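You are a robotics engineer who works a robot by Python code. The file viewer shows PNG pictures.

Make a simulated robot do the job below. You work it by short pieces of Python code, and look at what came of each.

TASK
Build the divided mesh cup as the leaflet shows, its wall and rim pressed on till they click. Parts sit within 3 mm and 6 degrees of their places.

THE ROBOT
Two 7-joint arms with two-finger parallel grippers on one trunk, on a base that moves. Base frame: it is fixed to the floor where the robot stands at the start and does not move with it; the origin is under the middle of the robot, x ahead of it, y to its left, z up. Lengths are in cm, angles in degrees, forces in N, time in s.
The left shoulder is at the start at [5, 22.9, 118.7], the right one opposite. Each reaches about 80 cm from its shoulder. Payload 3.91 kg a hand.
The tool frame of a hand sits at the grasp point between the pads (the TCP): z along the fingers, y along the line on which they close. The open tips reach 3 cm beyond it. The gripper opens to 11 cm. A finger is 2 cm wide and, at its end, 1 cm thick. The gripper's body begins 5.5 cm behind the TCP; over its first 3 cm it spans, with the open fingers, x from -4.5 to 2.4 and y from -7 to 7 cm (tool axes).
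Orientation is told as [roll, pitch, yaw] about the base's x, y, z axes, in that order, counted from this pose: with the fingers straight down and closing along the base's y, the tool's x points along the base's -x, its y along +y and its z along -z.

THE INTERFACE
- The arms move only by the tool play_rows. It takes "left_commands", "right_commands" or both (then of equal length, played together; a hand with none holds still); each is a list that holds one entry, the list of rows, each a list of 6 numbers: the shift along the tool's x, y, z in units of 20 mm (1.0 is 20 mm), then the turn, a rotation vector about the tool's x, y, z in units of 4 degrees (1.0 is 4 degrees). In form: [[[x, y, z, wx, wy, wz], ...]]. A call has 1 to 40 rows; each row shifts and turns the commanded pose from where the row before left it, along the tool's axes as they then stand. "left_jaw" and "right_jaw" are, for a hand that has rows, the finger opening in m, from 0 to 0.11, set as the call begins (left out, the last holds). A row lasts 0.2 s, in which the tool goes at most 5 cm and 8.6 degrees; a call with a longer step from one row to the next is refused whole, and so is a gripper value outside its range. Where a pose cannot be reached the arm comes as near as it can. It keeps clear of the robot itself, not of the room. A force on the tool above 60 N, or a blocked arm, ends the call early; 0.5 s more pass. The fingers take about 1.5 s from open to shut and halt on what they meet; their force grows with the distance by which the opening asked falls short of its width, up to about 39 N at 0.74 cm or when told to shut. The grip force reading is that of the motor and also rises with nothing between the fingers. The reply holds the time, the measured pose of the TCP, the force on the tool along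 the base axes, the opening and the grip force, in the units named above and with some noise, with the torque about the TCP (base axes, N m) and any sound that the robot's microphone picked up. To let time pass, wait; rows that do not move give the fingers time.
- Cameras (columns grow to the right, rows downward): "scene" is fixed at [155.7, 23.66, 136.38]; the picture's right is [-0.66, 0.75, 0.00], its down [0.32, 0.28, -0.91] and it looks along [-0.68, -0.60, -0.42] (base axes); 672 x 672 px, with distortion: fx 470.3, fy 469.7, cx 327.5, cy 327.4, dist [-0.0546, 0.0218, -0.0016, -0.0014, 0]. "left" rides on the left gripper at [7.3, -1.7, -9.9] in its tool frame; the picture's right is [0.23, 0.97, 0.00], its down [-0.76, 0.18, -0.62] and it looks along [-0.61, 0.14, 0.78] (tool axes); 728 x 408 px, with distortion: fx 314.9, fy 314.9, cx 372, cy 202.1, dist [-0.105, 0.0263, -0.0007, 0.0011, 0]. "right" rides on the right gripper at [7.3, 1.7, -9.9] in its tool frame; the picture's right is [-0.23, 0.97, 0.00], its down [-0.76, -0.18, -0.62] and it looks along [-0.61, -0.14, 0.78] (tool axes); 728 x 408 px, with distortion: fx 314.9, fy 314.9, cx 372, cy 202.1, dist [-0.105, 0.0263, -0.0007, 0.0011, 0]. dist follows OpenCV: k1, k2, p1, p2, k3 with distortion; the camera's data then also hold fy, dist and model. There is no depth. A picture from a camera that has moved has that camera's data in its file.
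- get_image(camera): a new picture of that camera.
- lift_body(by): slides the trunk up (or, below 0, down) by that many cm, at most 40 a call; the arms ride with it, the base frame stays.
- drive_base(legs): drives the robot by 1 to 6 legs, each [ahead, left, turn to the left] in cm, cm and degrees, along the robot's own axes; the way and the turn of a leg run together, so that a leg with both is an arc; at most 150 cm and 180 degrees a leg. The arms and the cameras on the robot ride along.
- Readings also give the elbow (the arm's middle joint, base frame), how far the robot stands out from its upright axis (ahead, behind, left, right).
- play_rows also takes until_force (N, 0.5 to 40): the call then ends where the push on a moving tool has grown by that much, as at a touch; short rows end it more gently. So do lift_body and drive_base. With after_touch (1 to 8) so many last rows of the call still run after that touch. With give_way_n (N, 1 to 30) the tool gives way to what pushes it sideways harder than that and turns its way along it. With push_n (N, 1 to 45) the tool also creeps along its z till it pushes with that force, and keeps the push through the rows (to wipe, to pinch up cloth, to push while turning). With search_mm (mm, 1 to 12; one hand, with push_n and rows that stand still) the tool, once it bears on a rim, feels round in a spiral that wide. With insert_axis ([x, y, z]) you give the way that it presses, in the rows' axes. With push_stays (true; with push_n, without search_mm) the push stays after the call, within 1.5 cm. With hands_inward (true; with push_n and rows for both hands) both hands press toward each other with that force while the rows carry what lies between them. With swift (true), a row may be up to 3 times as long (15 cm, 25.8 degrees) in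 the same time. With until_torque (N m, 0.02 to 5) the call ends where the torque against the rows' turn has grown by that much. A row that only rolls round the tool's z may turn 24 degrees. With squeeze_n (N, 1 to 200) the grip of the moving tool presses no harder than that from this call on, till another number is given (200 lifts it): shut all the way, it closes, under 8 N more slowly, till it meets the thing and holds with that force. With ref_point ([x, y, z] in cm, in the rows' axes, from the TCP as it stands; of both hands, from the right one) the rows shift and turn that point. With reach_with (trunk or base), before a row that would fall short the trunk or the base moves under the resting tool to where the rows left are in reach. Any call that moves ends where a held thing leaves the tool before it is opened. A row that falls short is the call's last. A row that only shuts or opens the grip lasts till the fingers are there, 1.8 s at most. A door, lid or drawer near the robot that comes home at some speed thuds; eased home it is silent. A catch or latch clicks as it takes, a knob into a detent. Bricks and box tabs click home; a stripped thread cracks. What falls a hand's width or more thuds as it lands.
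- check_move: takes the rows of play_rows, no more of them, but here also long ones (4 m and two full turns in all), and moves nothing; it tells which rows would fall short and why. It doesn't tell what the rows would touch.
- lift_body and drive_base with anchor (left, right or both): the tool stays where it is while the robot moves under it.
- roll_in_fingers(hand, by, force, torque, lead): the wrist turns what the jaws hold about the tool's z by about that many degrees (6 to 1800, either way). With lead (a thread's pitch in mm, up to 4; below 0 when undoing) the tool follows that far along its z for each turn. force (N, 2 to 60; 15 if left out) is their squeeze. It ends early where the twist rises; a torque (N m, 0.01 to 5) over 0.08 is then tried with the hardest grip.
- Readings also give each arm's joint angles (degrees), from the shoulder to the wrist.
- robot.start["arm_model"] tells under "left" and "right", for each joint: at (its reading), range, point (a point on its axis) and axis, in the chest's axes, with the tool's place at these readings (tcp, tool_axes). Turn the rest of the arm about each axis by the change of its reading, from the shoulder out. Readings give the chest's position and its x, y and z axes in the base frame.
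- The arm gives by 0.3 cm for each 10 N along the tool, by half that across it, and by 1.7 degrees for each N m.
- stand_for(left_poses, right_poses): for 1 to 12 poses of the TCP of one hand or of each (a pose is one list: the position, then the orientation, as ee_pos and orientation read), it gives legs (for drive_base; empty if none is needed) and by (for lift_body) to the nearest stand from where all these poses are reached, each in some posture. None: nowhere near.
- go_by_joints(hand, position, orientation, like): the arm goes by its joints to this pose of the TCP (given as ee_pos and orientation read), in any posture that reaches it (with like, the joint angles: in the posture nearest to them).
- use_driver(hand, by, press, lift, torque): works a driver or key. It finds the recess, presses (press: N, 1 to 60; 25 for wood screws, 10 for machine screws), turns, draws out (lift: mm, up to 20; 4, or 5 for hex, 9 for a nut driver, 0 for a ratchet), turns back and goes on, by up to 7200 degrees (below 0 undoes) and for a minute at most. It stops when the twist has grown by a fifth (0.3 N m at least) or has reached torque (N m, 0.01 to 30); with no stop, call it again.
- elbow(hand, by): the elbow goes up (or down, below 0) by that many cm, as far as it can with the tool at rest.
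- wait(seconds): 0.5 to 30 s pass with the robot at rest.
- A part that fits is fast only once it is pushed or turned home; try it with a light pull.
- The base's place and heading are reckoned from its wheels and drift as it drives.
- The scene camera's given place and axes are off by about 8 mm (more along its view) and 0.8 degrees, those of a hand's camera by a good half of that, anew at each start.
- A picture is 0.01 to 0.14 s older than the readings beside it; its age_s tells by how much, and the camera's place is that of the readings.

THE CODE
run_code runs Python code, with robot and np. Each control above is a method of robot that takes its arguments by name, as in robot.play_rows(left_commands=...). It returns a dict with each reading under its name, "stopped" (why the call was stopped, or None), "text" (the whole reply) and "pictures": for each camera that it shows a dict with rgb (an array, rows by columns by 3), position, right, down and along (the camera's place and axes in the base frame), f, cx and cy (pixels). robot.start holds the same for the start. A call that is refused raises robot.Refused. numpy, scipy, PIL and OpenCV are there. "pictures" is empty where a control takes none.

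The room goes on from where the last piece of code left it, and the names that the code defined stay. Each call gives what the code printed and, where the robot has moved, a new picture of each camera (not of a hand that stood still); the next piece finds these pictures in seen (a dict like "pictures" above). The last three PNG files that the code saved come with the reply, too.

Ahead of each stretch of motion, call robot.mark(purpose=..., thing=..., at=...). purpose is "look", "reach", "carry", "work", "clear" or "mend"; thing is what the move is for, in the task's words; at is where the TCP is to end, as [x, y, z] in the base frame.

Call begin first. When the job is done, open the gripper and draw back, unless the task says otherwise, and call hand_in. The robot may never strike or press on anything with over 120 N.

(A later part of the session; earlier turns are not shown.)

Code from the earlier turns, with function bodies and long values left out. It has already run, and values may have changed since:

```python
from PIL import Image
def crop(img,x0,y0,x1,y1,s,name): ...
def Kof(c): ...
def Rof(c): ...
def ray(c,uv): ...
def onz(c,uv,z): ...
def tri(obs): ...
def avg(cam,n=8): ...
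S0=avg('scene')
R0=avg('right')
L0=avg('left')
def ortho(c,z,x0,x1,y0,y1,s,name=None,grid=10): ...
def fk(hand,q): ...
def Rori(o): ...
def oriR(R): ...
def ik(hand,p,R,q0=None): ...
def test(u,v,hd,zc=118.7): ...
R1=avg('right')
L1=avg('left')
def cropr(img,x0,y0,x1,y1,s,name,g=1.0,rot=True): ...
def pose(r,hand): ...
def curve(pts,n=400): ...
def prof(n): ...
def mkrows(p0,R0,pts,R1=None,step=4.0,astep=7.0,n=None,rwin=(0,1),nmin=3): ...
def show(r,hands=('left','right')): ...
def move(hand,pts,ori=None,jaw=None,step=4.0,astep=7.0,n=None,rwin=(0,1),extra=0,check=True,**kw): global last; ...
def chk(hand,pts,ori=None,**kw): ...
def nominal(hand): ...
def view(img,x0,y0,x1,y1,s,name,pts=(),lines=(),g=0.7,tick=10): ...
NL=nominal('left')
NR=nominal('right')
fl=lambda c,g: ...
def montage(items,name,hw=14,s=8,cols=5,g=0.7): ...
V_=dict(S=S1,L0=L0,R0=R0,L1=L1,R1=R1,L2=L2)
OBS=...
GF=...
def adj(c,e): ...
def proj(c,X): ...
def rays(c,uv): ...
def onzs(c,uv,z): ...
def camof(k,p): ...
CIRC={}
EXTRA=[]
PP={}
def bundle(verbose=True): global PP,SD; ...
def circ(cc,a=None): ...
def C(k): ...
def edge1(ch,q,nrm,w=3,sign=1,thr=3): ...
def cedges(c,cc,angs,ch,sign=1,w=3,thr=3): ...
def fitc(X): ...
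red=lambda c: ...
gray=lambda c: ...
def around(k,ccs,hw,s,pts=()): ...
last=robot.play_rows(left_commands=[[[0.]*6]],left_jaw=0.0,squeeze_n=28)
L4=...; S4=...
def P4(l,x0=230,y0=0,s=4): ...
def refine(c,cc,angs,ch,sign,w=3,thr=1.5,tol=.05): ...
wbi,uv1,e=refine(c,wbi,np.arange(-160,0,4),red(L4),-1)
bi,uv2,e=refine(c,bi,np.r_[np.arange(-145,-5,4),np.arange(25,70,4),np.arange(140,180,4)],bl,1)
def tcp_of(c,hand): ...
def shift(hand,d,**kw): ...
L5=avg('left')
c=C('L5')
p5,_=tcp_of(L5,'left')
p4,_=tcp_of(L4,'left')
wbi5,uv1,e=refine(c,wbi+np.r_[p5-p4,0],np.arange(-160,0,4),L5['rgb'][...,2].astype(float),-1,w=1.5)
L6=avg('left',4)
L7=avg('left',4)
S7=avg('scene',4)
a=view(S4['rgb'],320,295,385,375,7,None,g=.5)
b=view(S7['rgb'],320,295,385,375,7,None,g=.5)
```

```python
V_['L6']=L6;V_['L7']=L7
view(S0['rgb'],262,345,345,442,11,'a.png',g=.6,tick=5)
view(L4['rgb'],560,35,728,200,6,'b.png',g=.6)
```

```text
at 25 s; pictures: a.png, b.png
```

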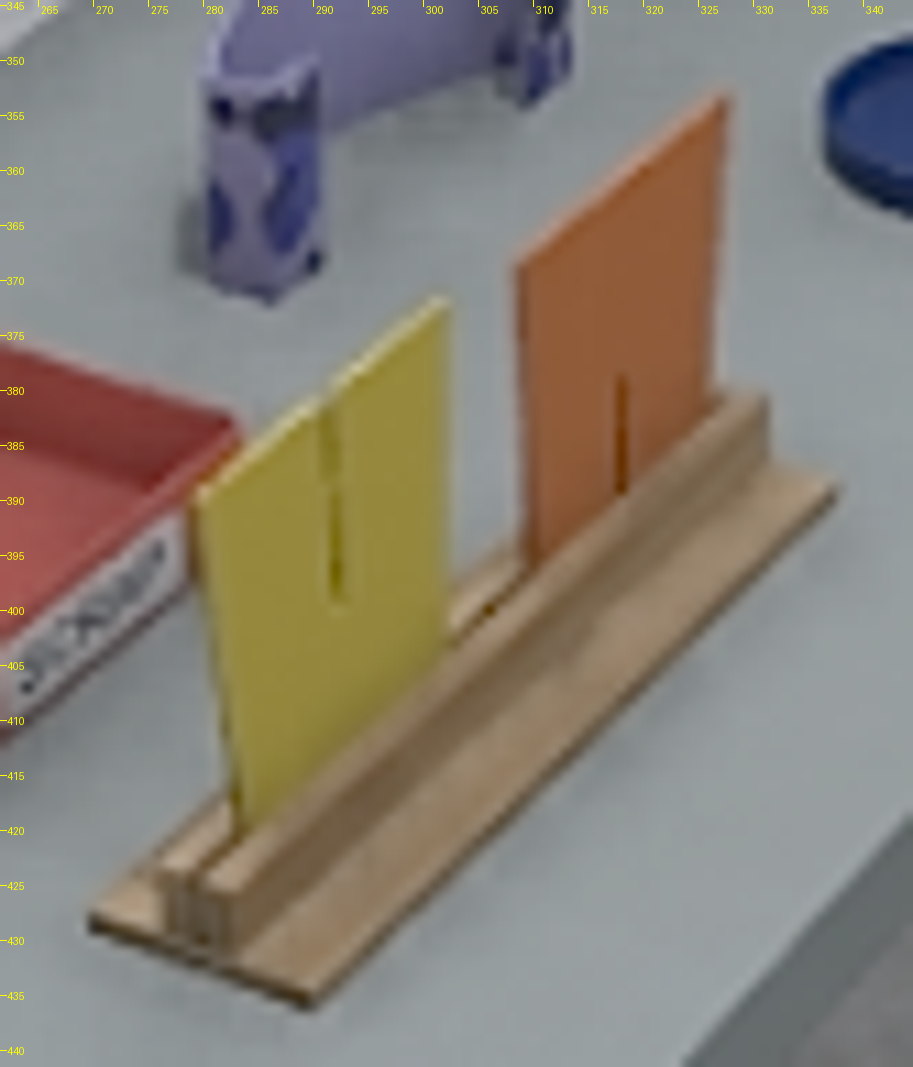

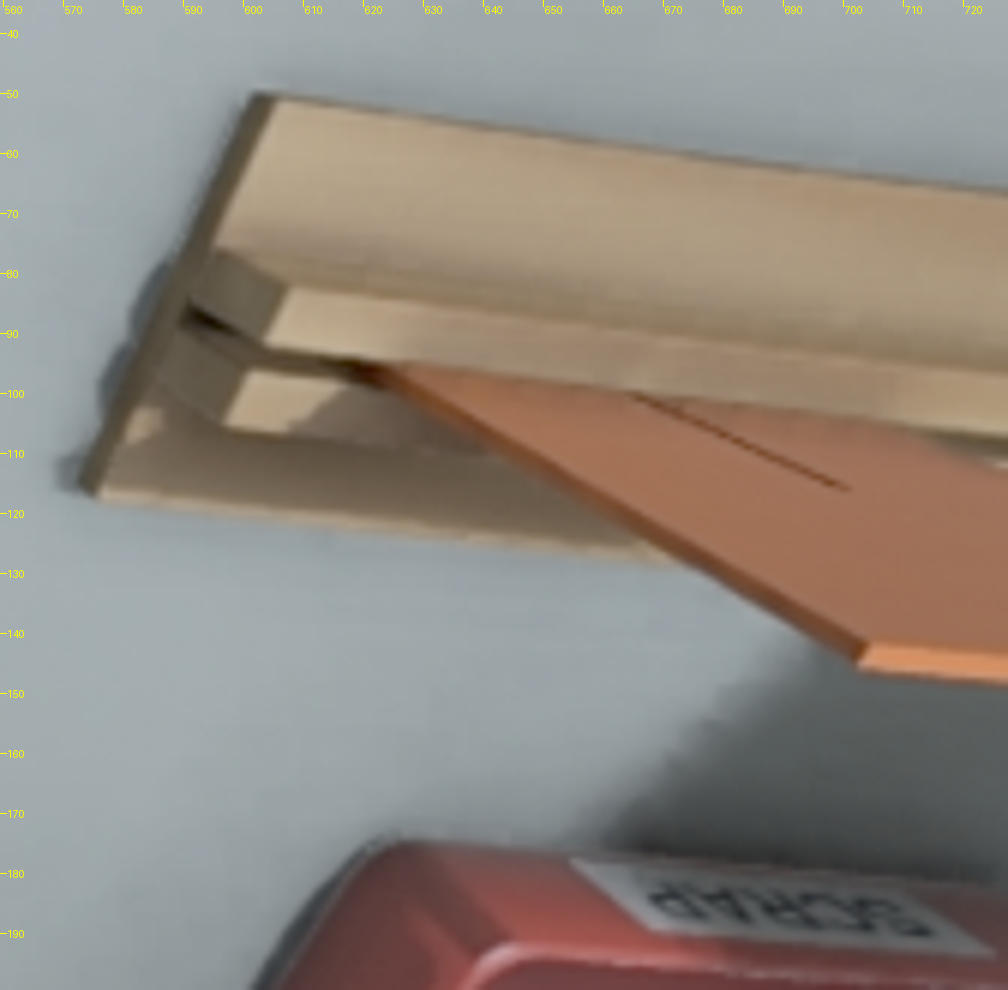

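```python
for k in ('L6','L7','S4','L5','L3','R4'): V_.pop(k,None)
OBS['rackA']=dict(L4=(605.7,51),S=(337.8,388.5))
OBS['railA']=dict(L4=(607.6,82),S=(331.3,380.6))
OBS['oTop']=dict(L4=(704.6,141.5),S=(328.0,353.2))
OBS['oSlot']=dict(L4=(701,116),S=(318,378.6))
CIRC['bi']=dict(init=bi,obs=dict(L4=uv2))
bo=bi+[0,0,0,.28]
CIRC['bo']=dict(init=bo,obs=dict(L4=cedges(C('L4'),bo,np.r_[np.arange(-155,-135,3),np.arange(-35,-20,3)],red(L4),1,2),
   R1=cedges(C('R1'),bo,np.arange(-80,40,6),red(R1),1,2),S=cedges(C('S'),bo,np.arange(150,290,10),red(S0),1,2),
   L0=cedges(C('L0'),bo,np.arange(-120,20,8),red(L0),1,2),R0=cedges(C('R0'),bo,np.arange(-70,70,10),red(R0),1,2),L1=cedges(C('L1'),bo,np.arange(-130,-40,5),red(L1),1,2)))
EXTRA.append(lambda p:(p['cbi'][:3]-p['cbo'][:3])/.01)
bundle(2)
```

```text
grip rms 0.18826198909405573
hole [116.125 -53.891  80.327] [-0.   0.1  0.  -0.   0.   0. ]
rkR [ 98.712 -65.43   78.349] [ 0.1  0.6  0.  -0.   0.8  0.4]
rkRi [ 99.597 -65.577  78.862] [ 0.  -0.1 -0.   0. ]
rkL [139.433 -55.224  78.148] [-0.  -0.1 -0.1 -0.1]
rkLi [138.594 -55.75   78.817] [-0.  -0.1 -0.1 -0.1]
knob [133.233 -61.53   86.387] [-0.  -0.4  0.   0.2  0.  -0. ]
cupL [ 93.413 -60.461  78.431] [-0.  -0.  -0.1 -0. ]
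cupR [ 53.335 -73.599  78.084] [ 0.2  0.2 -0.2 -0.4  0.  -0.5]
pin [121.462 -54.207  87.495] [-0.  -0.1 -0.1 -0.1]
corner [ 45.304 -38.174  77.671] [-0.  -0.1 -0.3 -0.2  0.  -0.1]
arrow5 [ 88.97  -65.926  84.523] [ 0.1 -0.  -0.1 -0.1 -0.1 -0.3]
cross [ 85.057 -70.499  90.26 ] [-0.4 -0.1  0.3  0.1 -0.2  0.4]
blot [117.844 -33.96   82.103] [0.  0.1 0.1 0. ]
rackA [ 84.399 -35.824  78.213] [-0.  -0.  -0.1 -0. ]
railA [ 84.763 -37.438  79.797] [0.  0.1 0.2 0.1]
oTop [ 85.741 -37.701  87.25 ] [0. 0. 0. 0.]
oSlot [ 89.856 -36.896  82.788] [0.  0.  0.1 0. ]
bi [ 70.073 -43.47   78.872   3.878] +- [0.048 0.073 0.125 0.02 ] [('L4', 53, 0.13)]
bo [ 70.072 -43.471  78.873   4.141] +- [0.048 0.073 0.125 0.022] [('L4', 12, 0.08), ('R1', 19, 0.12), ('S', 14, 0.06), ('L0', 18, 0.09), ('R0', 14, 0.13), ('L1', 15, 0.67)]
L [ 0.188 -0.247  0.422  0.035 -0.173  0.266] +- [0.019 0.042 0.081 0.117 0.076 0.057]
R [-0.112 -0.683 -0.386 -0.131  0.204  0.263] +- [0.023 0.041 0.085 0.102 0.087 0.068]
S [ 1.282  0.469  0.092  0.541 -0.495 -0.564] +- [0.307 0.427 0.187 0.198 0.151 0.157]
drift [-0.635  0.087  0.28 ] +- [0.16  0.126 0.249]
g [ 0.942  2.982  2.288 -6.272  4.553  2.497  0.006] +- [0.01  0.049 0.042 0.071 0.038 0.022 0.028]
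cost 36.54228472629876
at 25 s; pictures: none, as the robot has not moved
```

```python
cS=C('S')
tops=onzs(cS,[(328,353.2),(309.3,368.7),(302.7,371.9),(280.2,389.7)],87.25)[0];print(tops)
d=tops[3]-tops[0];print(np.degrees(np.arctan2(d[1],d[0])),np.linalg.norm(tops[1]-tops[0]),np.linalg.norm(tops[3]-tops[2]))
rk=onzs(cS,[(337.8,388.5),(290,435),(269.5,427.3)],78.25)[0];print(rk);d=rk[1]-rk[0];print(np.degrees(np.arctan2(d[1],d[0])))
Ur=d/np.linalg.norm(d);Nr=np.array([-Ur[1],Ur[0],0])
def onpl(c,uv,p0,n):
    d=rays(c,uv);o=c['position'];return o+d*(((p0-o)@n)/(d@n))[:,None]
X=onpl(cS,[(328,353.2),(309.3,368.7),(326,381.5),(310.5,395.7),(318,378.6),(302.7,371.9),(280.2,389.7),(302.3,403),(283.8,419.5),(292,399.3),(290.3,381.3),(292.3,380)],tops[0],Nr)
print(np.c_[(X-tops[0])@Ur,X[:,2]])
```

```text
[[ 85.738 -37.711  87.25 ]
 [ 93.605 -35.865  87.25 ]
 [ 95.498 -35.927  87.25 ]
 [103.356 -34.222  87.25 ]]
11.201855567536864 8.081243566573972 8.04116319056295
[[ 84.443 -35.759  78.25 ]
 [103.903 -31.277  78.25 ]
 [104.98  -36.14   78.25 ]]
12.970206531080589
[[-0.    87.25 ]
 [ 8.027 87.214]
 [ 0.849 80.347]
 [ 7.672 80.327]
 [ 4.442 82.963]
 [10.617 87.73 ]
 [18.72  87.838]
 [11.011 80.368]
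 [17.947 80.442]
 [14.82  83.452]
 [15.215 87.884]
 [14.5   87.811]]
at 25 s; pictures: none, as the robot has not moved
```

```python
robot.mark(purpose='carry',thing='mesh wall',at=[70.2,-43.25,87.5])
shift('left',[0,0,-1.25],step=0.4,until_force=2.5)
r=chk('left',[[70.2,-43.25,97],[85,-39,97],[99.43,-35.07,92.6]],[0,0,-167.5])
if 'every row' in r['text']:
    robot.mark(purpose='clear',thing='mesh wall',at=[70.2,-43.25,93])
    p0,R0_=pose(last,'left')
    last=robot.play_rows(left_commands=[[[0.]*6]*3+mkrows(p0,R0_,[p0+[0,0,5.5]],step=2.5)],left_jaw=0.105);show(last,('left',))
    L8=avg('left')
    robot.mark(purpose='reach',thing='yellow divider',at=[99.43,-35.07,92.6])
    move('left',[[85,-39,97],[99.43,-35.07,92.6]],[0,0,-167.5],jaw=0.03)
    L9=avg('left');S9=avg('scene');R9=avg('right');V_.update(L8=L8,L9=L9)
    view(L8['rgb'],0,0,728,300,2,'a.png',tick=50)
    view(L9['rgb'],240,0,500,300,4,'b.png',tick=20)
```

```text
time: 26.4
left_ee_pos: [70.12, -43.19, 87.46]
left_orientation: [0.0, 0.0, -85.5]
left_force: [-0.3, 0.4, -0.6]
left_wrist_torque: [0.0, -0.03, -0.04]
left_finger_gap: 8.74
left_gripper_force: 23.4
left_joint angles: [77.9, -7.9, -99.8, 79.7, 79.5, -80.0, 89.6]
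left_elbow: [99.33, -38.54, 112.19]
left joints allow a turn about the tool's z of: [260.0, -80.0]
chest position: [80.01, -5.38, 118.58]
stopped in row 4 (left hand): the force on the tool changed by as much as was asked; the commanded pose now lies on the row's line, as far along as the tool got
stopped: stopped in row 4 (left hand): the force on the tool changed by as much as was asked; the commanded pose now lies on the row's line, as far along as the tool got
15 every row is in reach
time: 28.3
left_ee_pos: [70.26, -43.37, 93.17]
left_orientation: [0.0, -0.1, -85.5]
left_force: [0.1, 0.3, -0.2]
left_wrist_torque: [0.0, 0.04, 0.0]
left_finger_gap: 10.53
left_gripper_force: 0.1
left_joint angles: [82.8, -6.9, -94.4, 83.0, 83.2, -85.7, 90.6]
left_elbow: [100.06, -38.92, 114.69]
left joints allow a turn about the tool's z of: [260.0, -80.0]
chest position: [80.01, -5.39, 118.58]
stopped: None
time: 31.6
left_ee_pos: [99.36, -34.99, 92.46]
left_orientation: [-0.3, -0.2, -167.6]
left_force: [0.5, -0.1, -0.2]
left_wrist_torque: [0.0, -0.03, 0.01]
left_finger_gap: 2.99
left_gripper_force: 0.0
left_joint angles: [86.3, 51.9, -102.8, 133.7, 77.6, -80.1, 1.0]
left_elbow: [127.98, -27.3, 117.08]
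left joints allow a turn about the tool's z of: [170.0, -170.0]
chest position: [80.0, -5.38, 118.62]
stopped: None
at 32 s; pictures: scene, left, a.png, b.png
```

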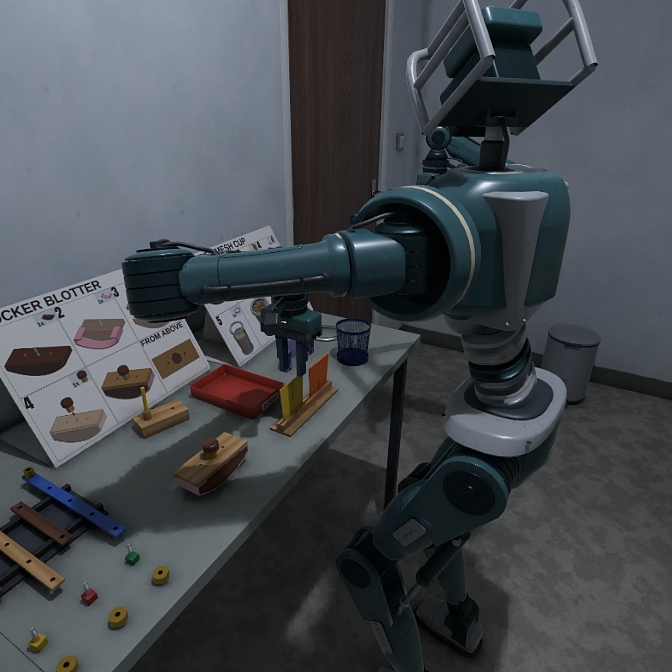

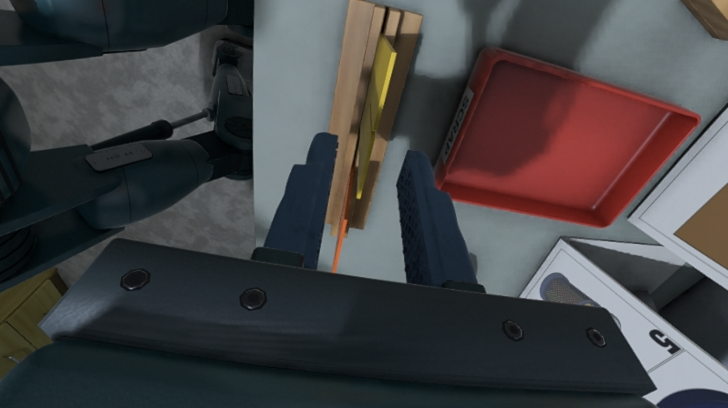

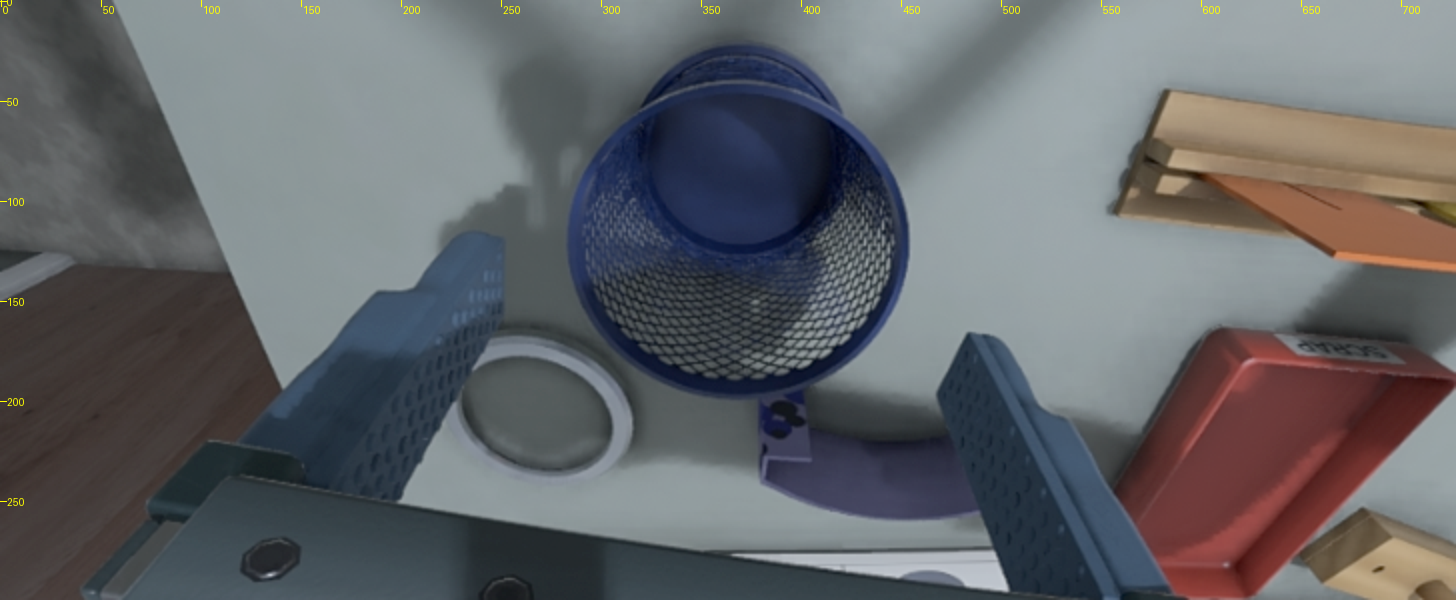

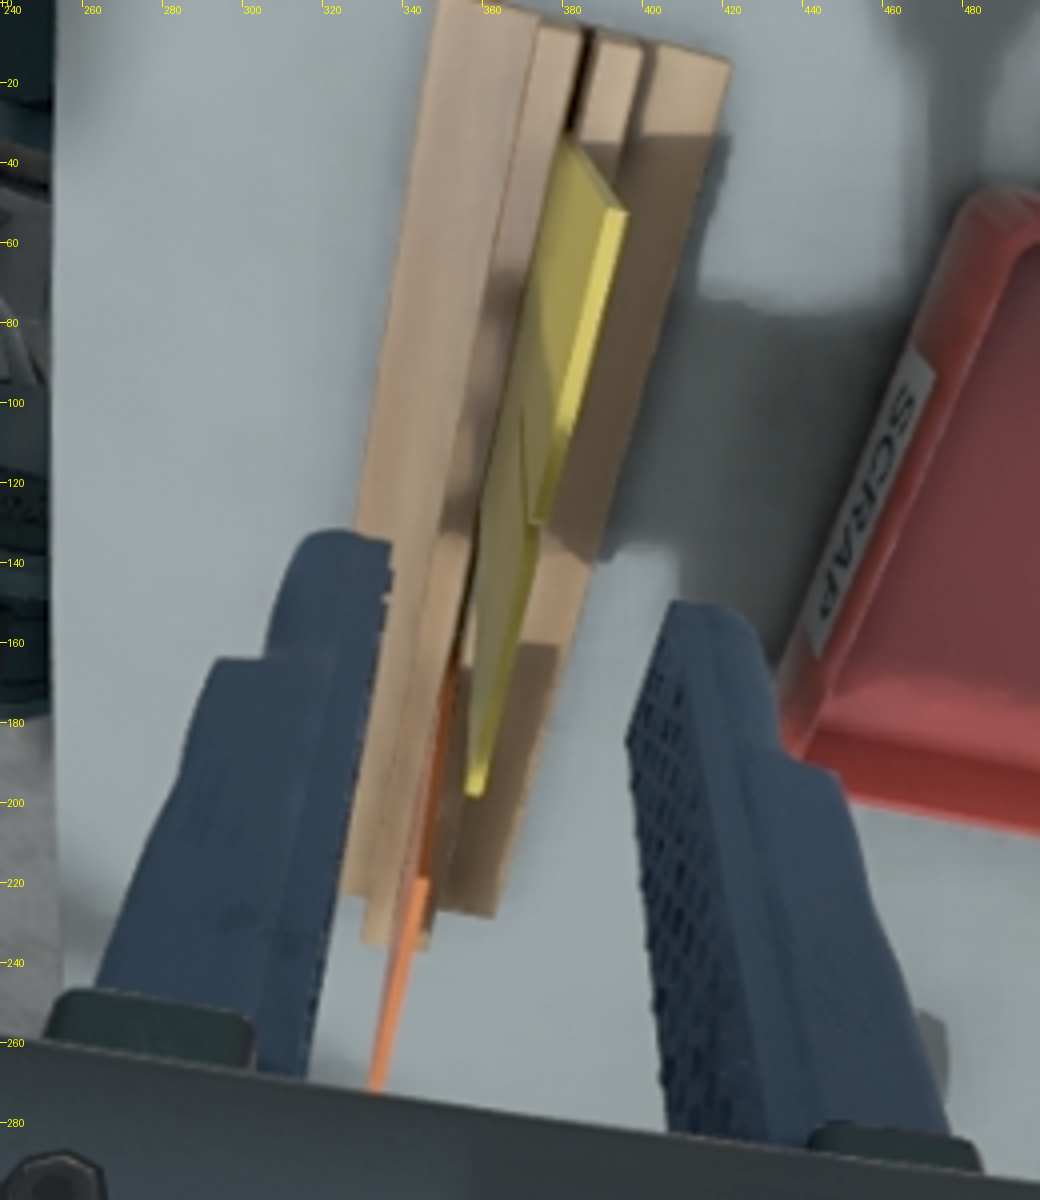

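```python
new={'rackA':dict(L8=(584.5,44.7)),'railA':dict(L8=(585.5,73),L9=(329.5,234.5)),'oTop':dict(L8=(668,124.5)),'oSlot':dict(L8=(670.5,104.5)),'hole':dict(L8=(689,283.8)),
'rackB':dict(L4=(575.7,117.3),L8=(559,106),L9=(363.5,228.7)),'rackC':dict(L9=(422,15),S=(269.5,427.3)),
'yTop1':dict(L9=(391.3,51.3),S=(280.2,389.7)),'yTop2':dict(L9=(355.5,198),S=(302.7,371.9)),'oTop2':dict(L9=(342.5,218.5),S=(309.3,368.7)),
'rkR':dict(L9=(627.5,219)),'rkRi':dict(L9=(638.5,217)),'cupL':dict(L9=(560.5,238.5))}
montage([(V_[k],uv,n+' '+k) for n,o in new.items() for k,uv in o.items()],'a.png',hw=10,s=11,cols=5)
```

```text
at 32 s; pictures: a.png
```

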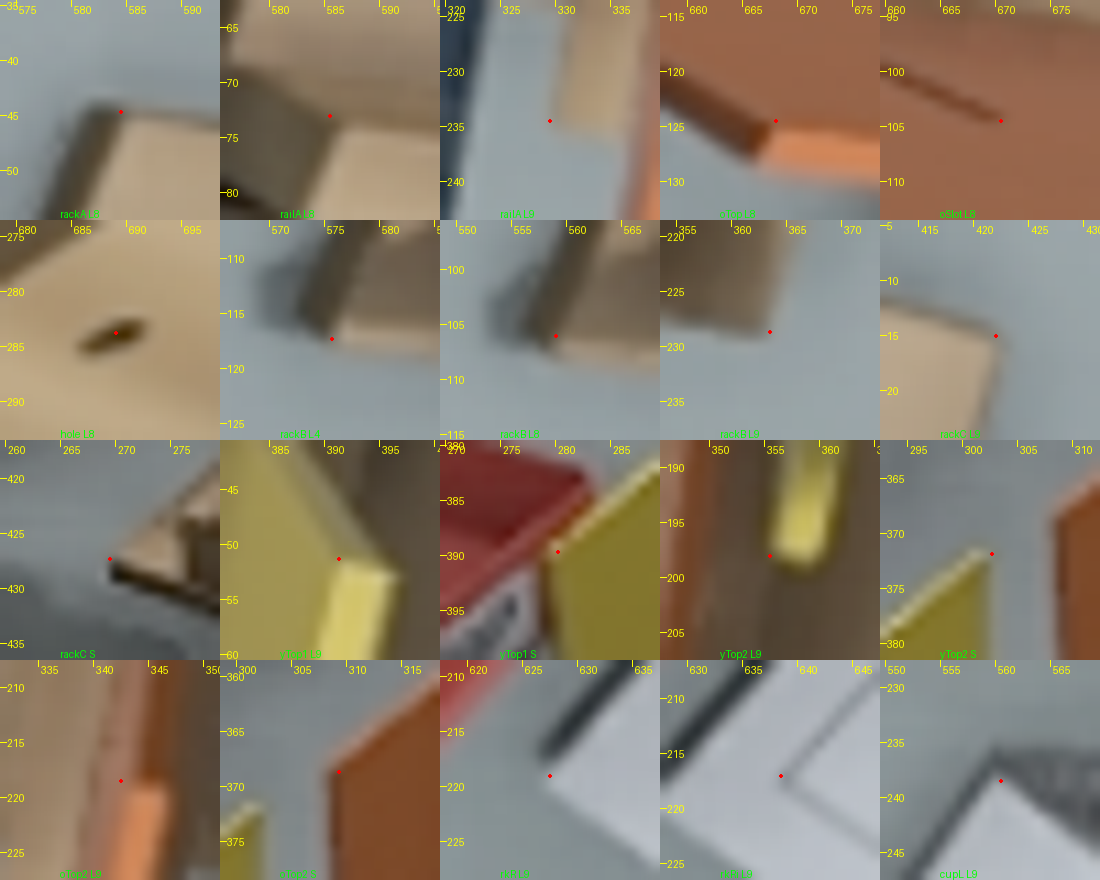

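```python
new={'rackA':dict(L8=(585,45.1)),'railA':dict(L8=(586.5,73.6),L9=(329.8,235)),'oTop':dict(L8=(667.7,124.7)),'oSlot':dict(L8=(670.5,104.5)),'hole':dict(L8=(688.6,284.1)),
'rackB':dict(L4=(575.2,117.7),L8=(558.5,107.3),L9=(363.2,229.3)),'rackC':dict(L9=(422.3,15.2),S=(269.5,427.3)),
'yTop1':dict(L9=(391.5,51.4),S=(280.2,389.7)),'yTop2':dict(L9=(355.6,198.3),S=(302.7,371.9)),'oTop2':dict(L9=(343.2,218.6),S=(309.3,368.7)),
'rkR':dict(L9=(626.9,218.9)),'rkRi':dict(L9=(638.5,217.8)),'cupL':dict(L9=(560.3,237.3))}
for n,o in new.items(): OBS.setdefault(n,{}).update(o)
CIRC['bo']['obs'].pop('L1')
GF+=[('L','tip',1,1,(407,149.3),2.99),('L','tip',1,-1,(395.6,184),2.99),('L','tip',-1,1,(337.4,135),2.99)]
bundle(2)
c=C('L9');zr=PP['prailA'][2]
print('groove',onzs(c,[(383.8,7.3),(388.8,8.3)],zr)[0],onzs(C('L4'),[(603.6,91.8),(601.6,96)],zr)[0])
zy=(PP['pyTop1'][2]+PP['pyTop2'][2])/2
print('yellow top',onzs(c,[(391.5,51.4),(396.4,52.6),(355.6,198.3),(359.8,199)],zy)[0])
ct=np.array([70.1,-43.2,87.45,4.38]);ct,uv,e=refine(C('L8'),ct,np.r_[np.arange(-60,40,5),np.arange(165,225,5),np.arange(250,280,5)],red(L8),1);print(ct,e)
```

```text
grip rms 0.28436422160376956
hole [116.065 -53.744  80.487] [ 0.2  0.   0.  -0.1  0.  -0.  -0.2  0.1]
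rkR [ 98.624 -65.273  78.468] [-0.   0.3  0.1 -0.2  1.   0.4  0.3  0.2]
rkRi [ 99.511 -65.443  79.023] [-0.2 -0.1 -0.2  0.2 -0.  -0.4]
rkL [139.36  -55.095  78.276] [-0.  -0.1 -0.1 -0.1]
rkLi [138.521 -55.622  78.945] [-0.  -0.1 -0.1 -0.1]
knob [133.164 -61.402  86.513] [-0.  -0.3  0.   0.1  0.1 -0. ]
cupL [ 93.417 -60.388  78.488] [ 0.1 -0.  -0.4  0.3 -0.1  0.2]
cupR [ 53.358 -73.443  78.247] [ 0.2  0.  -0.2 -0.2 -0.  -0.6]
pin [121.394 -54.086  87.631] [-0.  -0.1 -0.1 -0.1]
corner [ 45.339 -38.014  77.926] [-0.  -0.2 -0.3 -0.2  0.1 -0.1]
arrow5 [ 88.939 -65.755  84.71 ] [ 0.2 -0.1 -0.2 -0.  -0.1 -0.4]
cross [ 85.035 -70.332  90.429] [-0.2 -0.2  0.2  0.2 -0.2  0.3]
blot [117.757 -33.853  82.271] [0.  0.1 0.1 0. ]
rackA [ 84.385 -35.669  78.438] [ 0.1  0.1 -0.1 -0.  -0.1 -0.1]
railA [ 84.711 -37.277  80.059] [ 0.1  0.1  0.3 -0.1 -0.1 -0.1  0.1 -0.1]
oTop [ 85.739 -37.558  87.444] [ 0.2  0.1 -0.   0.1 -0.3 -0.1]
oSlot [ 89.803 -36.751  83.001] [-0.3  0.   0.1  0.   0.3  0. ]
rackB [ 85.443 -40.464  78.495] [-0.  -0.2  0.   0.3 -0.1 -0. ]
rackC [104.889 -35.999  78.428] [ 0.  -0.   0.1  0. ]
yTop1 [103.549 -33.899  87.643] [-0.1  0.  -0.3  0. ]
yTop2 [ 95.436 -35.749  87.501] [ 0.1 -0.1  0.2 -0.1]
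oTop2 [ 93.626 -35.691  87.485] [-0.   0.  -0.1  0.1]
bi [ 70.084 -43.288  79.089   3.865] +- [0.044 0.059 0.125 0.022] [('L4', 53, 0.12)]
bo [ 70.082 -43.289  79.09    4.129] +- [0.044 0.059 0.125 0.026] [('L4', 12, 0.08), ('R1', 19, 0.07), ('S', 14, 0.08), ('L0', 18, 0.09), ('R0', 14, 0.13)]
L [ 0.192 -0.214  0.261  0.113 -0.163  0.275] +- [0.017 0.039 0.06  0.098 0.065 0.052]
R [-0.117 -0.657 -0.556 -0.077  0.222  0.26 ] +- [0.022 0.039 0.062 0.094 0.087 0.067]
S [ 1.359  0.176  0.027  0.466 -0.477 -0.659] +- [0.24  0.314 0.182 0.155 0.124 0.129]
drift [-0.413  0.209  0.282] +- [0.145 0.118 0.246]
g [ 0.956  2.991  2.318 -6.381  4.597  2.521  0.068] +- [0.009 0.049 0.04  0.063 0.031 0.018 0.017]
cost 35.34285453281465
groove [[104.329 -33.359  80.059]
 [104.411 -33.661  80.059]] [[ 84.907 -37.918  80.059]
 [ 84.978 -38.207  80.059]]
yellow top [[103.538 -33.911  87.572]
 [103.585 -34.125  87.572]
 [ 95.483 -35.729  87.572]
 [ 95.541 -35.971  87.572]]
[ 70.061 -43.297  87.45    4.532] 0.0036728361652411325
at 32 s; pictures: none, as the robot has not moved
```

```python
import inspect
print(tcp_of(L9,'left')[0],oriR(tcp_of(L9,'left')[1]))
RC={'left':Rori([0,0,-167.5]),'right':Rori([0,0,-85.3])}
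def cur(hand):
    p,R=tcp_of(robot.get_image(camera=hand)['pictures'][hand],hand);return p,R
def move(hand,pts,ori=None,jaw=None,step=4.0,astep=7.0,n=None,rwin=(0,1),extra=0,pre=0,p0=None,**kw):
    global last
    if p0 is None: p0=(cur(hand)[0]+np.array(last[hand+'_ee_pos'])-[0,0,.08])/2
    R1=None if ori is None else Rori(ori)
    rows=[[0.]*6]*pre+mkrows(p0,RC[hand],pts,R1,step,astep,n,rwin)+[[0.]*6]*extra
    a={hand+'_commands':[rows]}
    if jaw is not None: a[hand+'_jaw']=jaw
    last=robot.play_rows(**a,**kw);show(last,(hand,))
    if R1 is not None: RC[hand]=R1
    return last
def shift(hand,d,**kw): return move(hand,[np.array(d,float)],p0=np.zeros(3),**kw)
robot.mark(purpose='reach',thing='yellow divider',at=[99.47,-34.66,88.35])
move('left',[[99.47,-34.66,90.5],[99.47,-34.66,88.35]],[0,0,-166.8],step=1.8)
p,R=cur('left');print(p,oriR(R))
L10=avg('left');V_['L10']=L10
view(L10['rgb'],260,0,480,290,4,'a.png',tick=20,lines=[proj(C('L10'),[[84.94,-38.06,80.06],[104.37,-33.51,80.06]])])
```

```text
[ 99.15  -34.862  92.513] [  -0.304   -0.33  -167.574]
time: 32.6
left_ee_pos: [99.52, -34.88, 88.49]
left_orientation: [-0.2, -0.1, -167.0]
left_force: [0.1, -1.1, -0.1]
left_wrist_torque: [-0.02, -0.04, 0.03]
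left_finger_gap: 2.99
left_gripper_force: 0.0
left_joint angles: [82.5, 50.7, -107.3, 131.3, 71.1, -76.0, 2.0]
left_elbow: [127.64, -27.53, 115.41]
left joints allow a turn about the tool's z of: [180.0, -170.0]
chest position: [80.01, -5.38, 118.54]
stopped: None
[ 99.416 -34.64   88.521] [  -0.326   -0.235 -167.026]
at 33 s; pictures: scene, left, a.png
```

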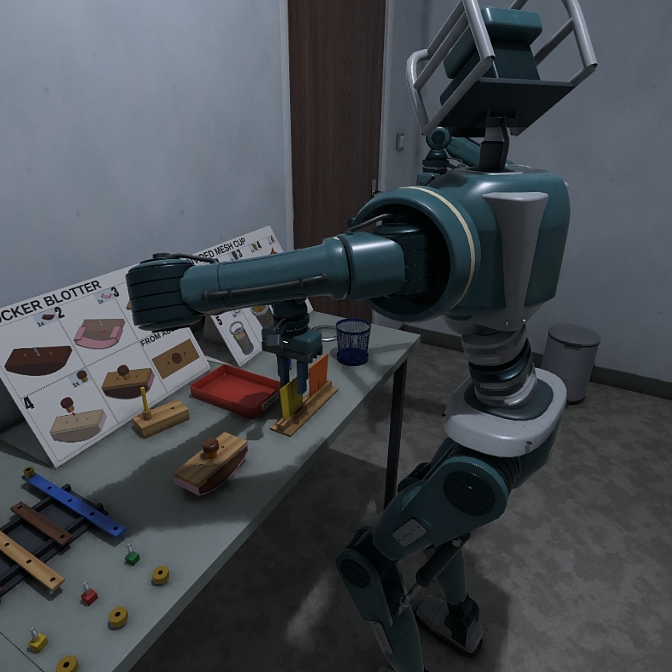

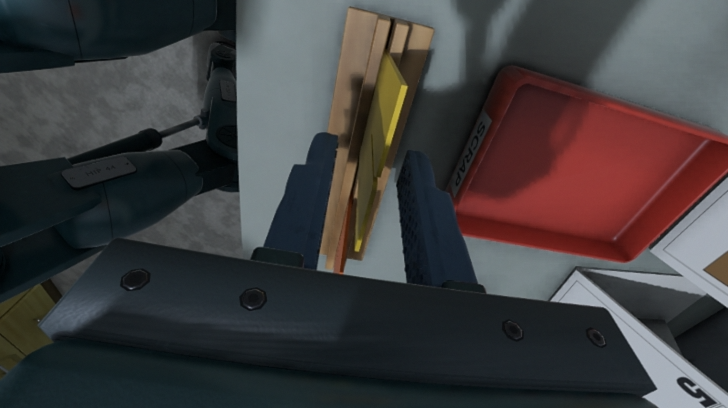

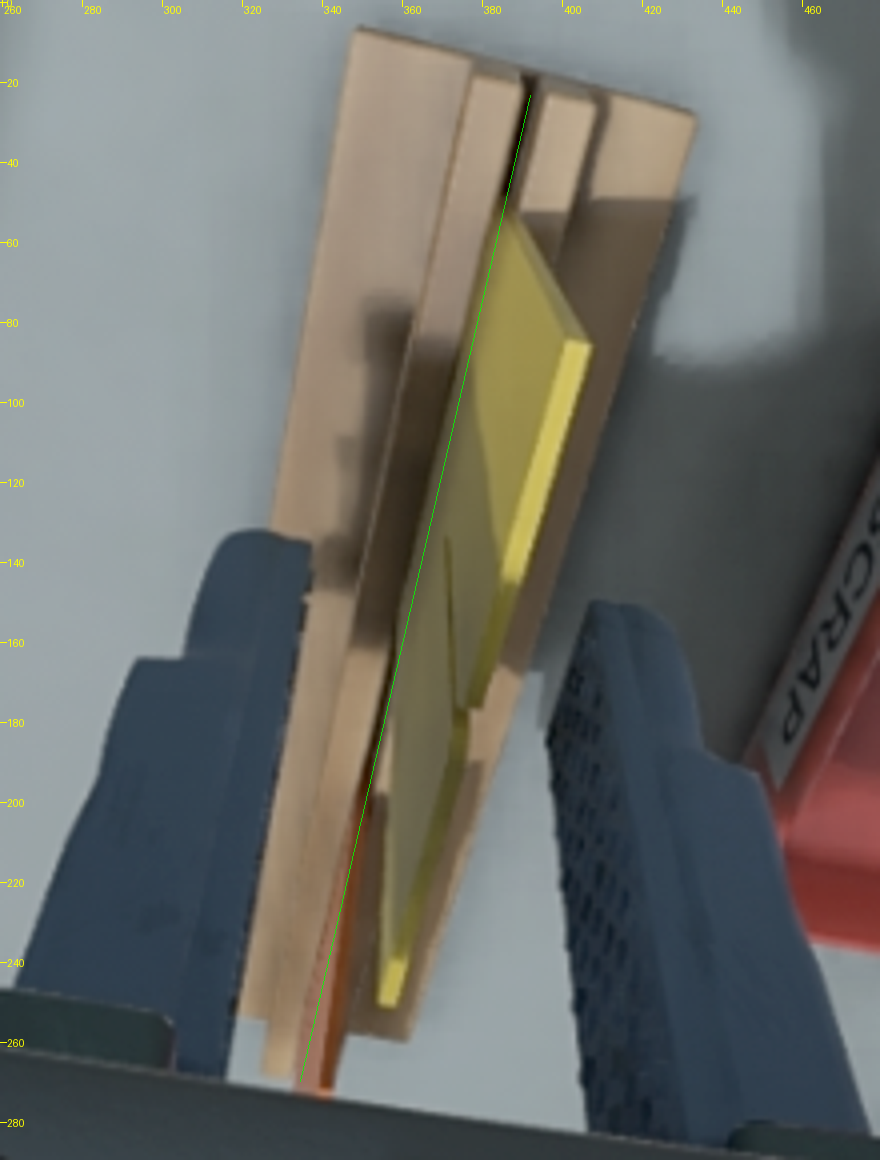

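```python
last=robot.play_rows(left_commands=[[[0.]*6]],left_jaw=0.0,squeeze_n=25);show(last,('left',))
L11=avg('left');p,R=cur('left');print(p)
path=[[p[0],p[1],93],[p[0],p[1],101.5],[85,-39,101.5],[70.06,-43.3,101.5],[70.06,-43.3,97.0]]
c_,s_=curve([p]+path);print(c_[::25])
r=chk('left',path)
if 'every row' in r['text'] and last['left_finger_gap']<0.5:
    robot.mark(purpose='carry',thing='yellow divider',at=[70.06,-43.3,97.0])
    move('left',path,step=3.0)
    L12=avg('left');S12=avg('scene');R12=avg('right');V_['L12']=L12
    view(L12['rgb'],260,0,480,290,4,'a.png',tick=20,lines=[proj(C('L12'),circ(ct))])
    view(L11['rgb'],260,0,480,290,4,'b.png',tick=20)
```

```text
time: 34.4
left_ee_pos: [99.53, -34.88, 88.47]
left_orientation: [-0.3, 0.0, -166.6]
left_force: [-0.5, 0.1, 1.8]
left_mean force: [0.07, -0.26, 0.08]
left_wrist_torque: [-0.04, 0.01, -0.02]
left_finger_gap: 0.14
left_gripper_force: 23.8
left_joint angles: [82.4, 50.8, -107.3, 131.4, 70.9, -76.0, 2.5]
left_elbow: [127.68, -27.28, 115.18]
left joints allow a turn about the tool's z of: [180.0, -170.0]
chest position: [80.01, -5.38, 118.54]
stopped: None
[ 99.399 -34.701  88.502]
[[ 99.399 -34.701  88.502]
 [ 99.399 -34.701  90.741]
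 [ 99.399 -34.701  92.949]
 [ 99.399 -34.701  95.126]
 [ 99.399 -34.701  97.271]
 [ 98.937 -34.839  99.129]
 [ 97.572 -35.247 100.453]
 [ 95.302 -35.924 101.244]
 [ 92.127 -36.872 101.5  ]
 [ 88.501 -37.95  101.5  ]
 [ 84.84  -39.027 101.5  ]
 [ 81.146 -40.105 101.5  ]
 [ 77.418 -41.182 101.5  ]
 [ 74.171 -42.117 101.2  ]
 [ 71.863 -42.781 100.335]
 [ 70.492 -43.176  98.905]]
14 every row is in reach
time: 38.5
left_ee_pos: [70.14, -43.07, 96.87]
left_orientation: [-0.4, 0.0, -166.6]
left_force: [0.9, 0.3, -0.7]
left_wrist_torque: [-0.03, -0.01, -0.03]
left_finger_gap: 0.14
left_gripper_force: 23.7
left_joint angles: [91.4, -7.2, -96.4, 84.1, 92.3, -83.5, 9.9]
left_elbow: [99.83, -39.39, 119.08]
left joints allow a turn about the tool's z of: [180.0, -160.0]
chest position: [80.03, -5.52, 118.55]
stopped: None
at 38 s; pictures: scene, left, a.png, b.png
```

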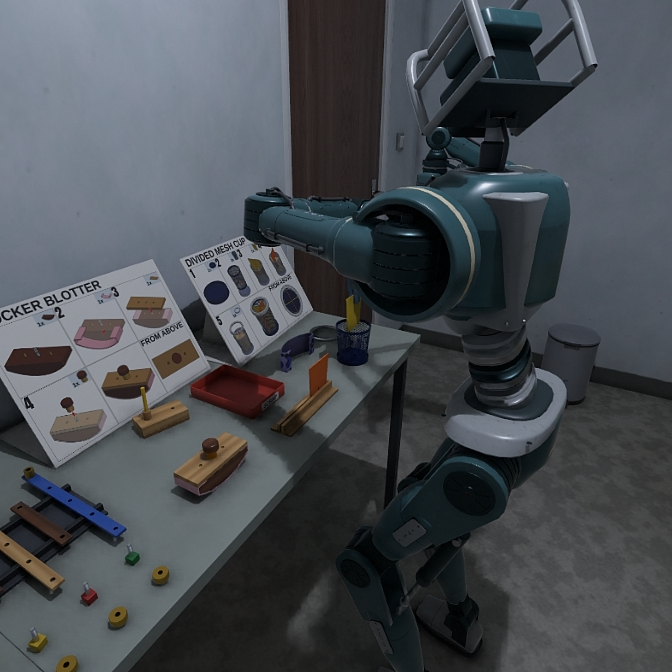

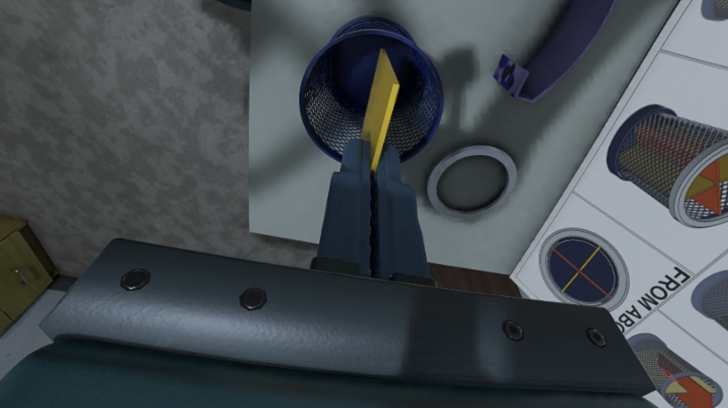

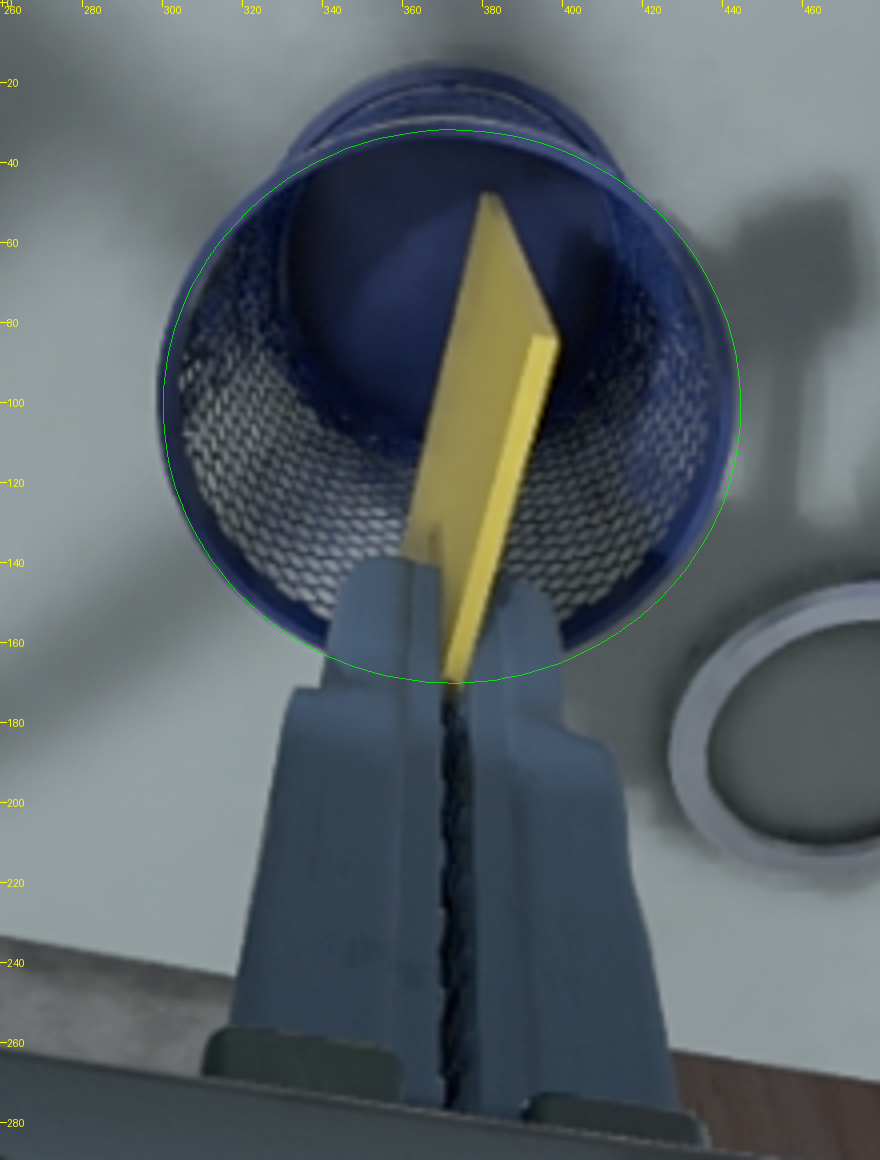

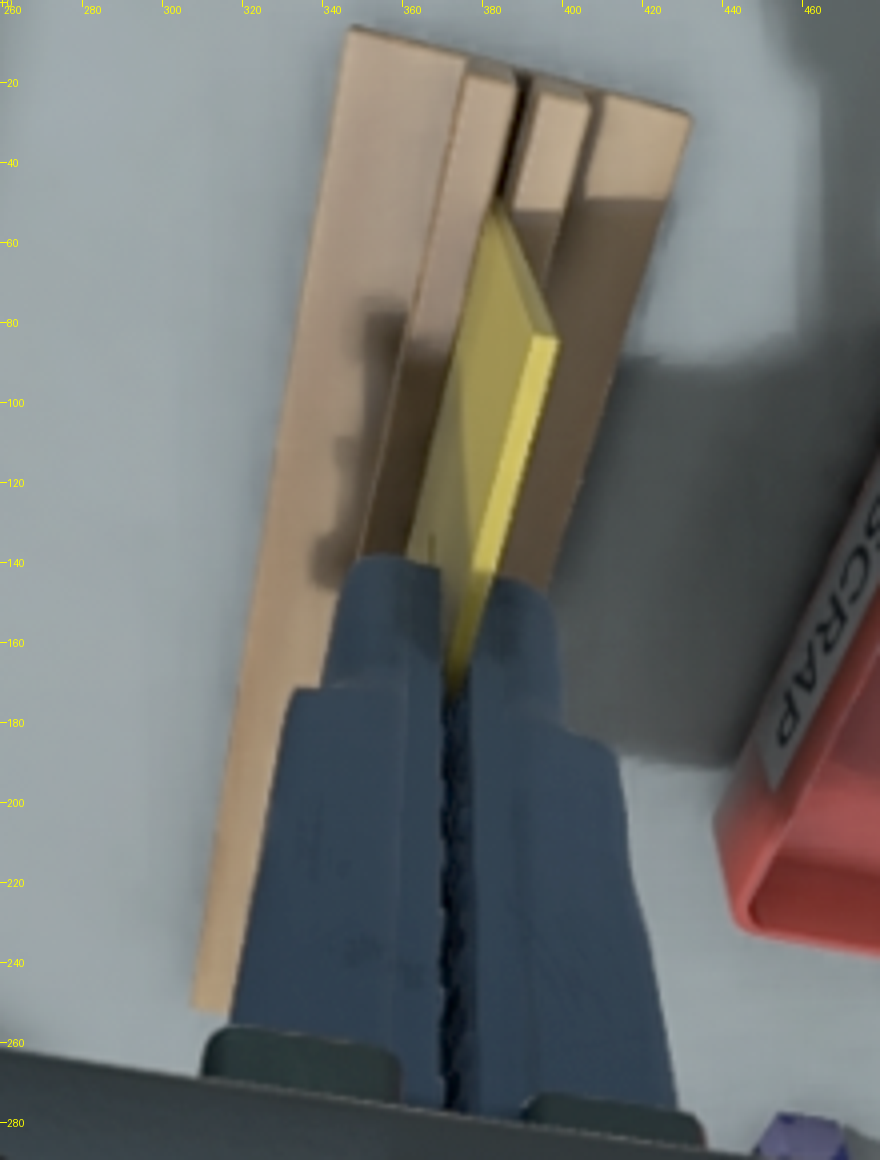

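```python
c=C('L12');p,R=tcp_of(L12,'left');print(p,oriR(R))
TL=adj(NL,PP['L'])
for z in (87.3,87.45,87.6):
    ct12,uv12,e=refine(c,np.array([70.15,-43.25,z,4.55]),np.r_[np.arange(45,150,5),np.arange(245,335,5)],red(L12),1,w=3);print(ct12,e,len(uv12), 'L8:',fitc(onzs(C('L8'),uv,z)[0])[0])
print('plate top near corners (tool)',onzs(TL,[(392.8,82.2),(398.8,83.8)],88.5-87.57)[0])
print('plate bottom near corners (tool)',onzs(TL,[(379.3,47),(383,47.7)],88.5-78.45)[0])
view(L12['rgb'],285,5,455,185,6,'a.png',pts=uv12,lines=[proj(c,circ(x)) for x in (ct12,[ct12[0],ct12[1],79.1,4.13],[ct12[0],ct12[1],78.45,3.47])],g=.5)
cropr(L12['rgb'],520,90,728,400,3,'b.png',0.8,False)
```

```text
[ 70.144 -43.105  96.909] [  -0.279   -0.215 -166.618]
[ 70.065 -43.177  87.3     4.558] 0.010405871271381095 38 L8: [ 70.081 -43.367  87.3     4.576]
[ 70.119 -43.152  87.45    4.522] 0.01032440396234264 38 L8: [ 70.061 -43.297  87.45    4.532]
[ 70.174 -43.127  87.6     4.486] 0.010156947562450317 38 L8: [ 70.041 -43.226  87.6     4.487]
plate top near corners (tool) [[ 4.327 -0.118  0.93 ]
 [ 4.32   0.09   0.93 ]]
plate bottom near corners (tool) [[ 3.522 -0.201 10.05 ]
 [ 3.533  0.019 10.05 ]]
at 38 s; pictures: a.png, b.png
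```

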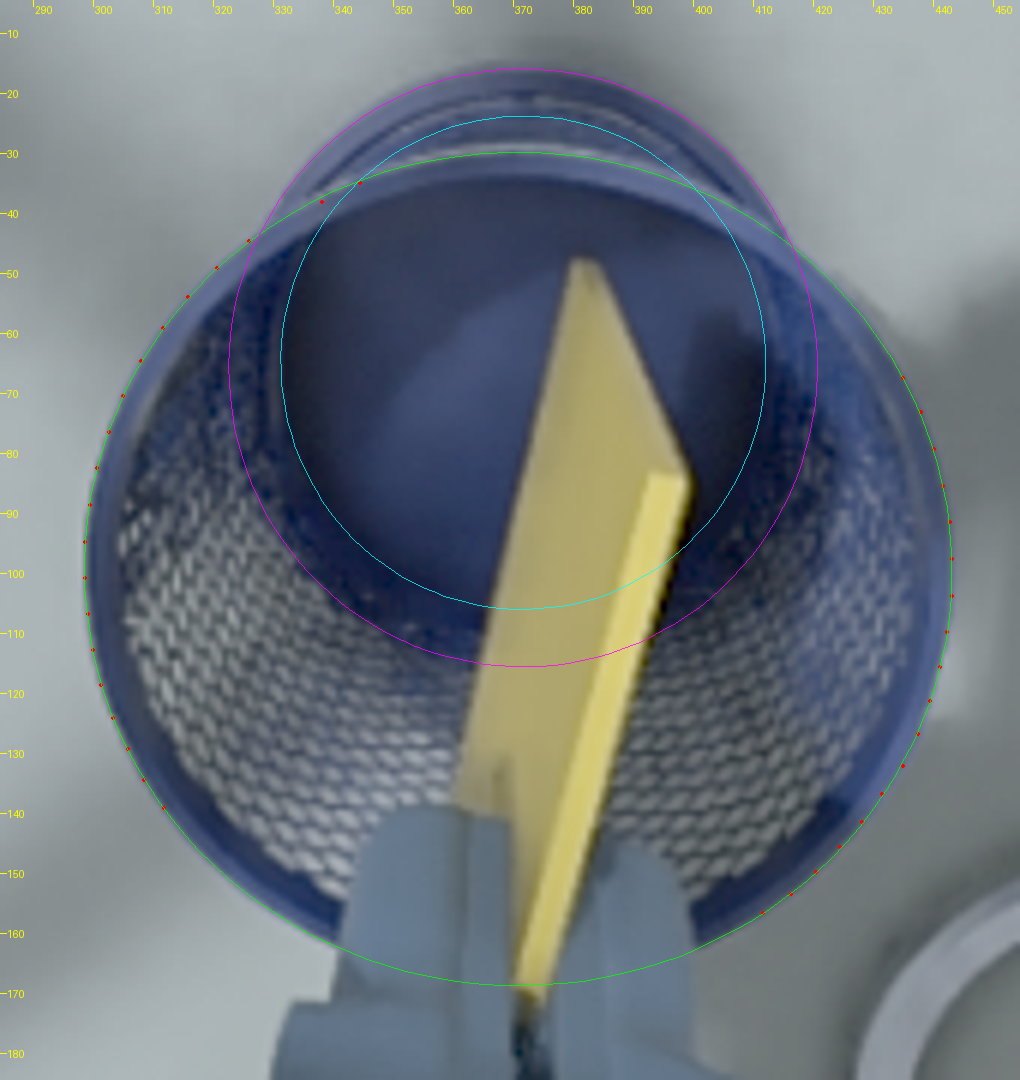

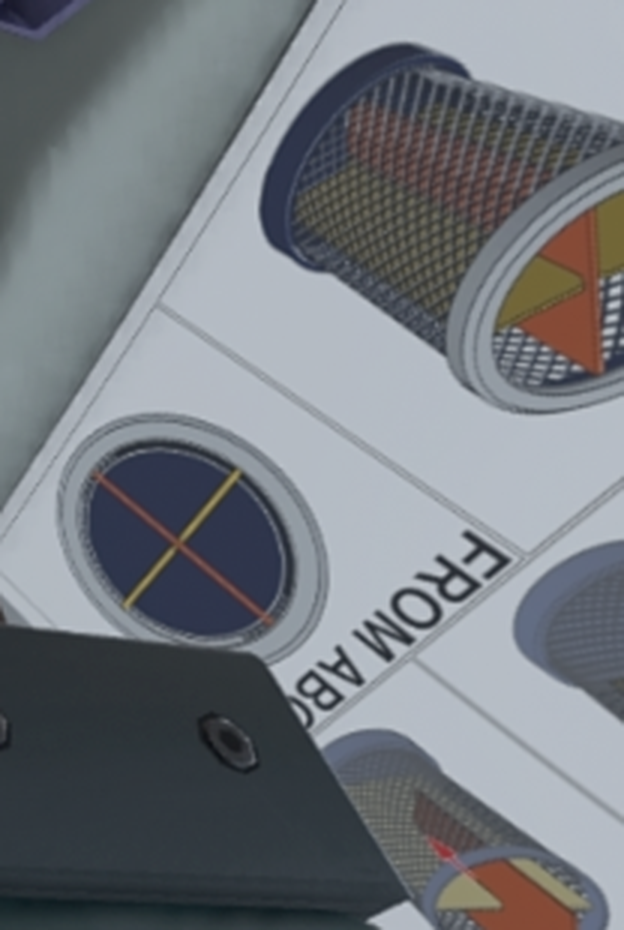

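```python
top=p+R@[0.19,-0.014,0.93];bot=p+R@[0.19,-0.09,10.05];print(top,bot)
d=np.array([70.12,-43.155,0])-(top+bot)/2;d[2]=79.3-bot[2];print(d)
robot.mark(purpose='carry',thing='yellow divider',at=[float(x) for x in p+d-[0,0,.8]])
move('left',[d*[1,1,.4],d],p0=np.zeros(3),step=1.2,until_force=3)
L13=avg('left');V_['L13']=L13;c=C('L13');p,R=tcp_of(L13,'left');print(p,oriR(R))
ct13,uv13,e=refine(c,np.array([70.12,-43.155,87.45,4.52]),np.r_[np.arange(45,130,5),np.arange(255,335,5)],red(L13),1,w=4);print(ct13,e)
top=p+R@[0.19,-0.014,0.93];bot=p+R@[0.19,-0.09,10.05];print(top,bot)
view(L13['rgb'],240,15,500,275,4,'a.png',pts=uv13,lines=[proj(c,circ(x)) for x in (ct13,[ct13[0],ct13[1],79.1,4.13],[ct13[0],ct13[1],78.45,3.47])],g=.5,tick=20)
```

```text
[ 70.321 -43.044  95.979] [ 70.26  -42.935  86.859]
[-0.171 -0.166 -7.559]
time: 42.0
left_ee_pos: [70.14, -43.24, 89.31]
left_orientation: [-0.4, 0.0, -166.6]
left_force: [-0.5, 0.8, -0.5]
left_wrist_torque: [0.01, 0.01, 0.03]
left_finger_gap: 0.14
left_gripper_force: 23.4
left_joint angles: [84.0, -8.7, -103.0, 80.5, 86.4, -77.0, 9.0]
left_elbow: [99.21, -39.34, 115.3]
left joints allow a turn about the tool's z of: [180.0, -160.0]
chest position: [80.08, -5.43, 118.76]
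stopped: None
[ 69.959 -43.186  89.377] [  -0.278   -0.272 -166.545]
[ 70.067 -43.183  87.45    4.534] 0.006343138401267583
[ 70.135 -43.125  88.446] [ 70.065 -43.018  79.326]
at 42 s; pictures: scene, left, a.png
```

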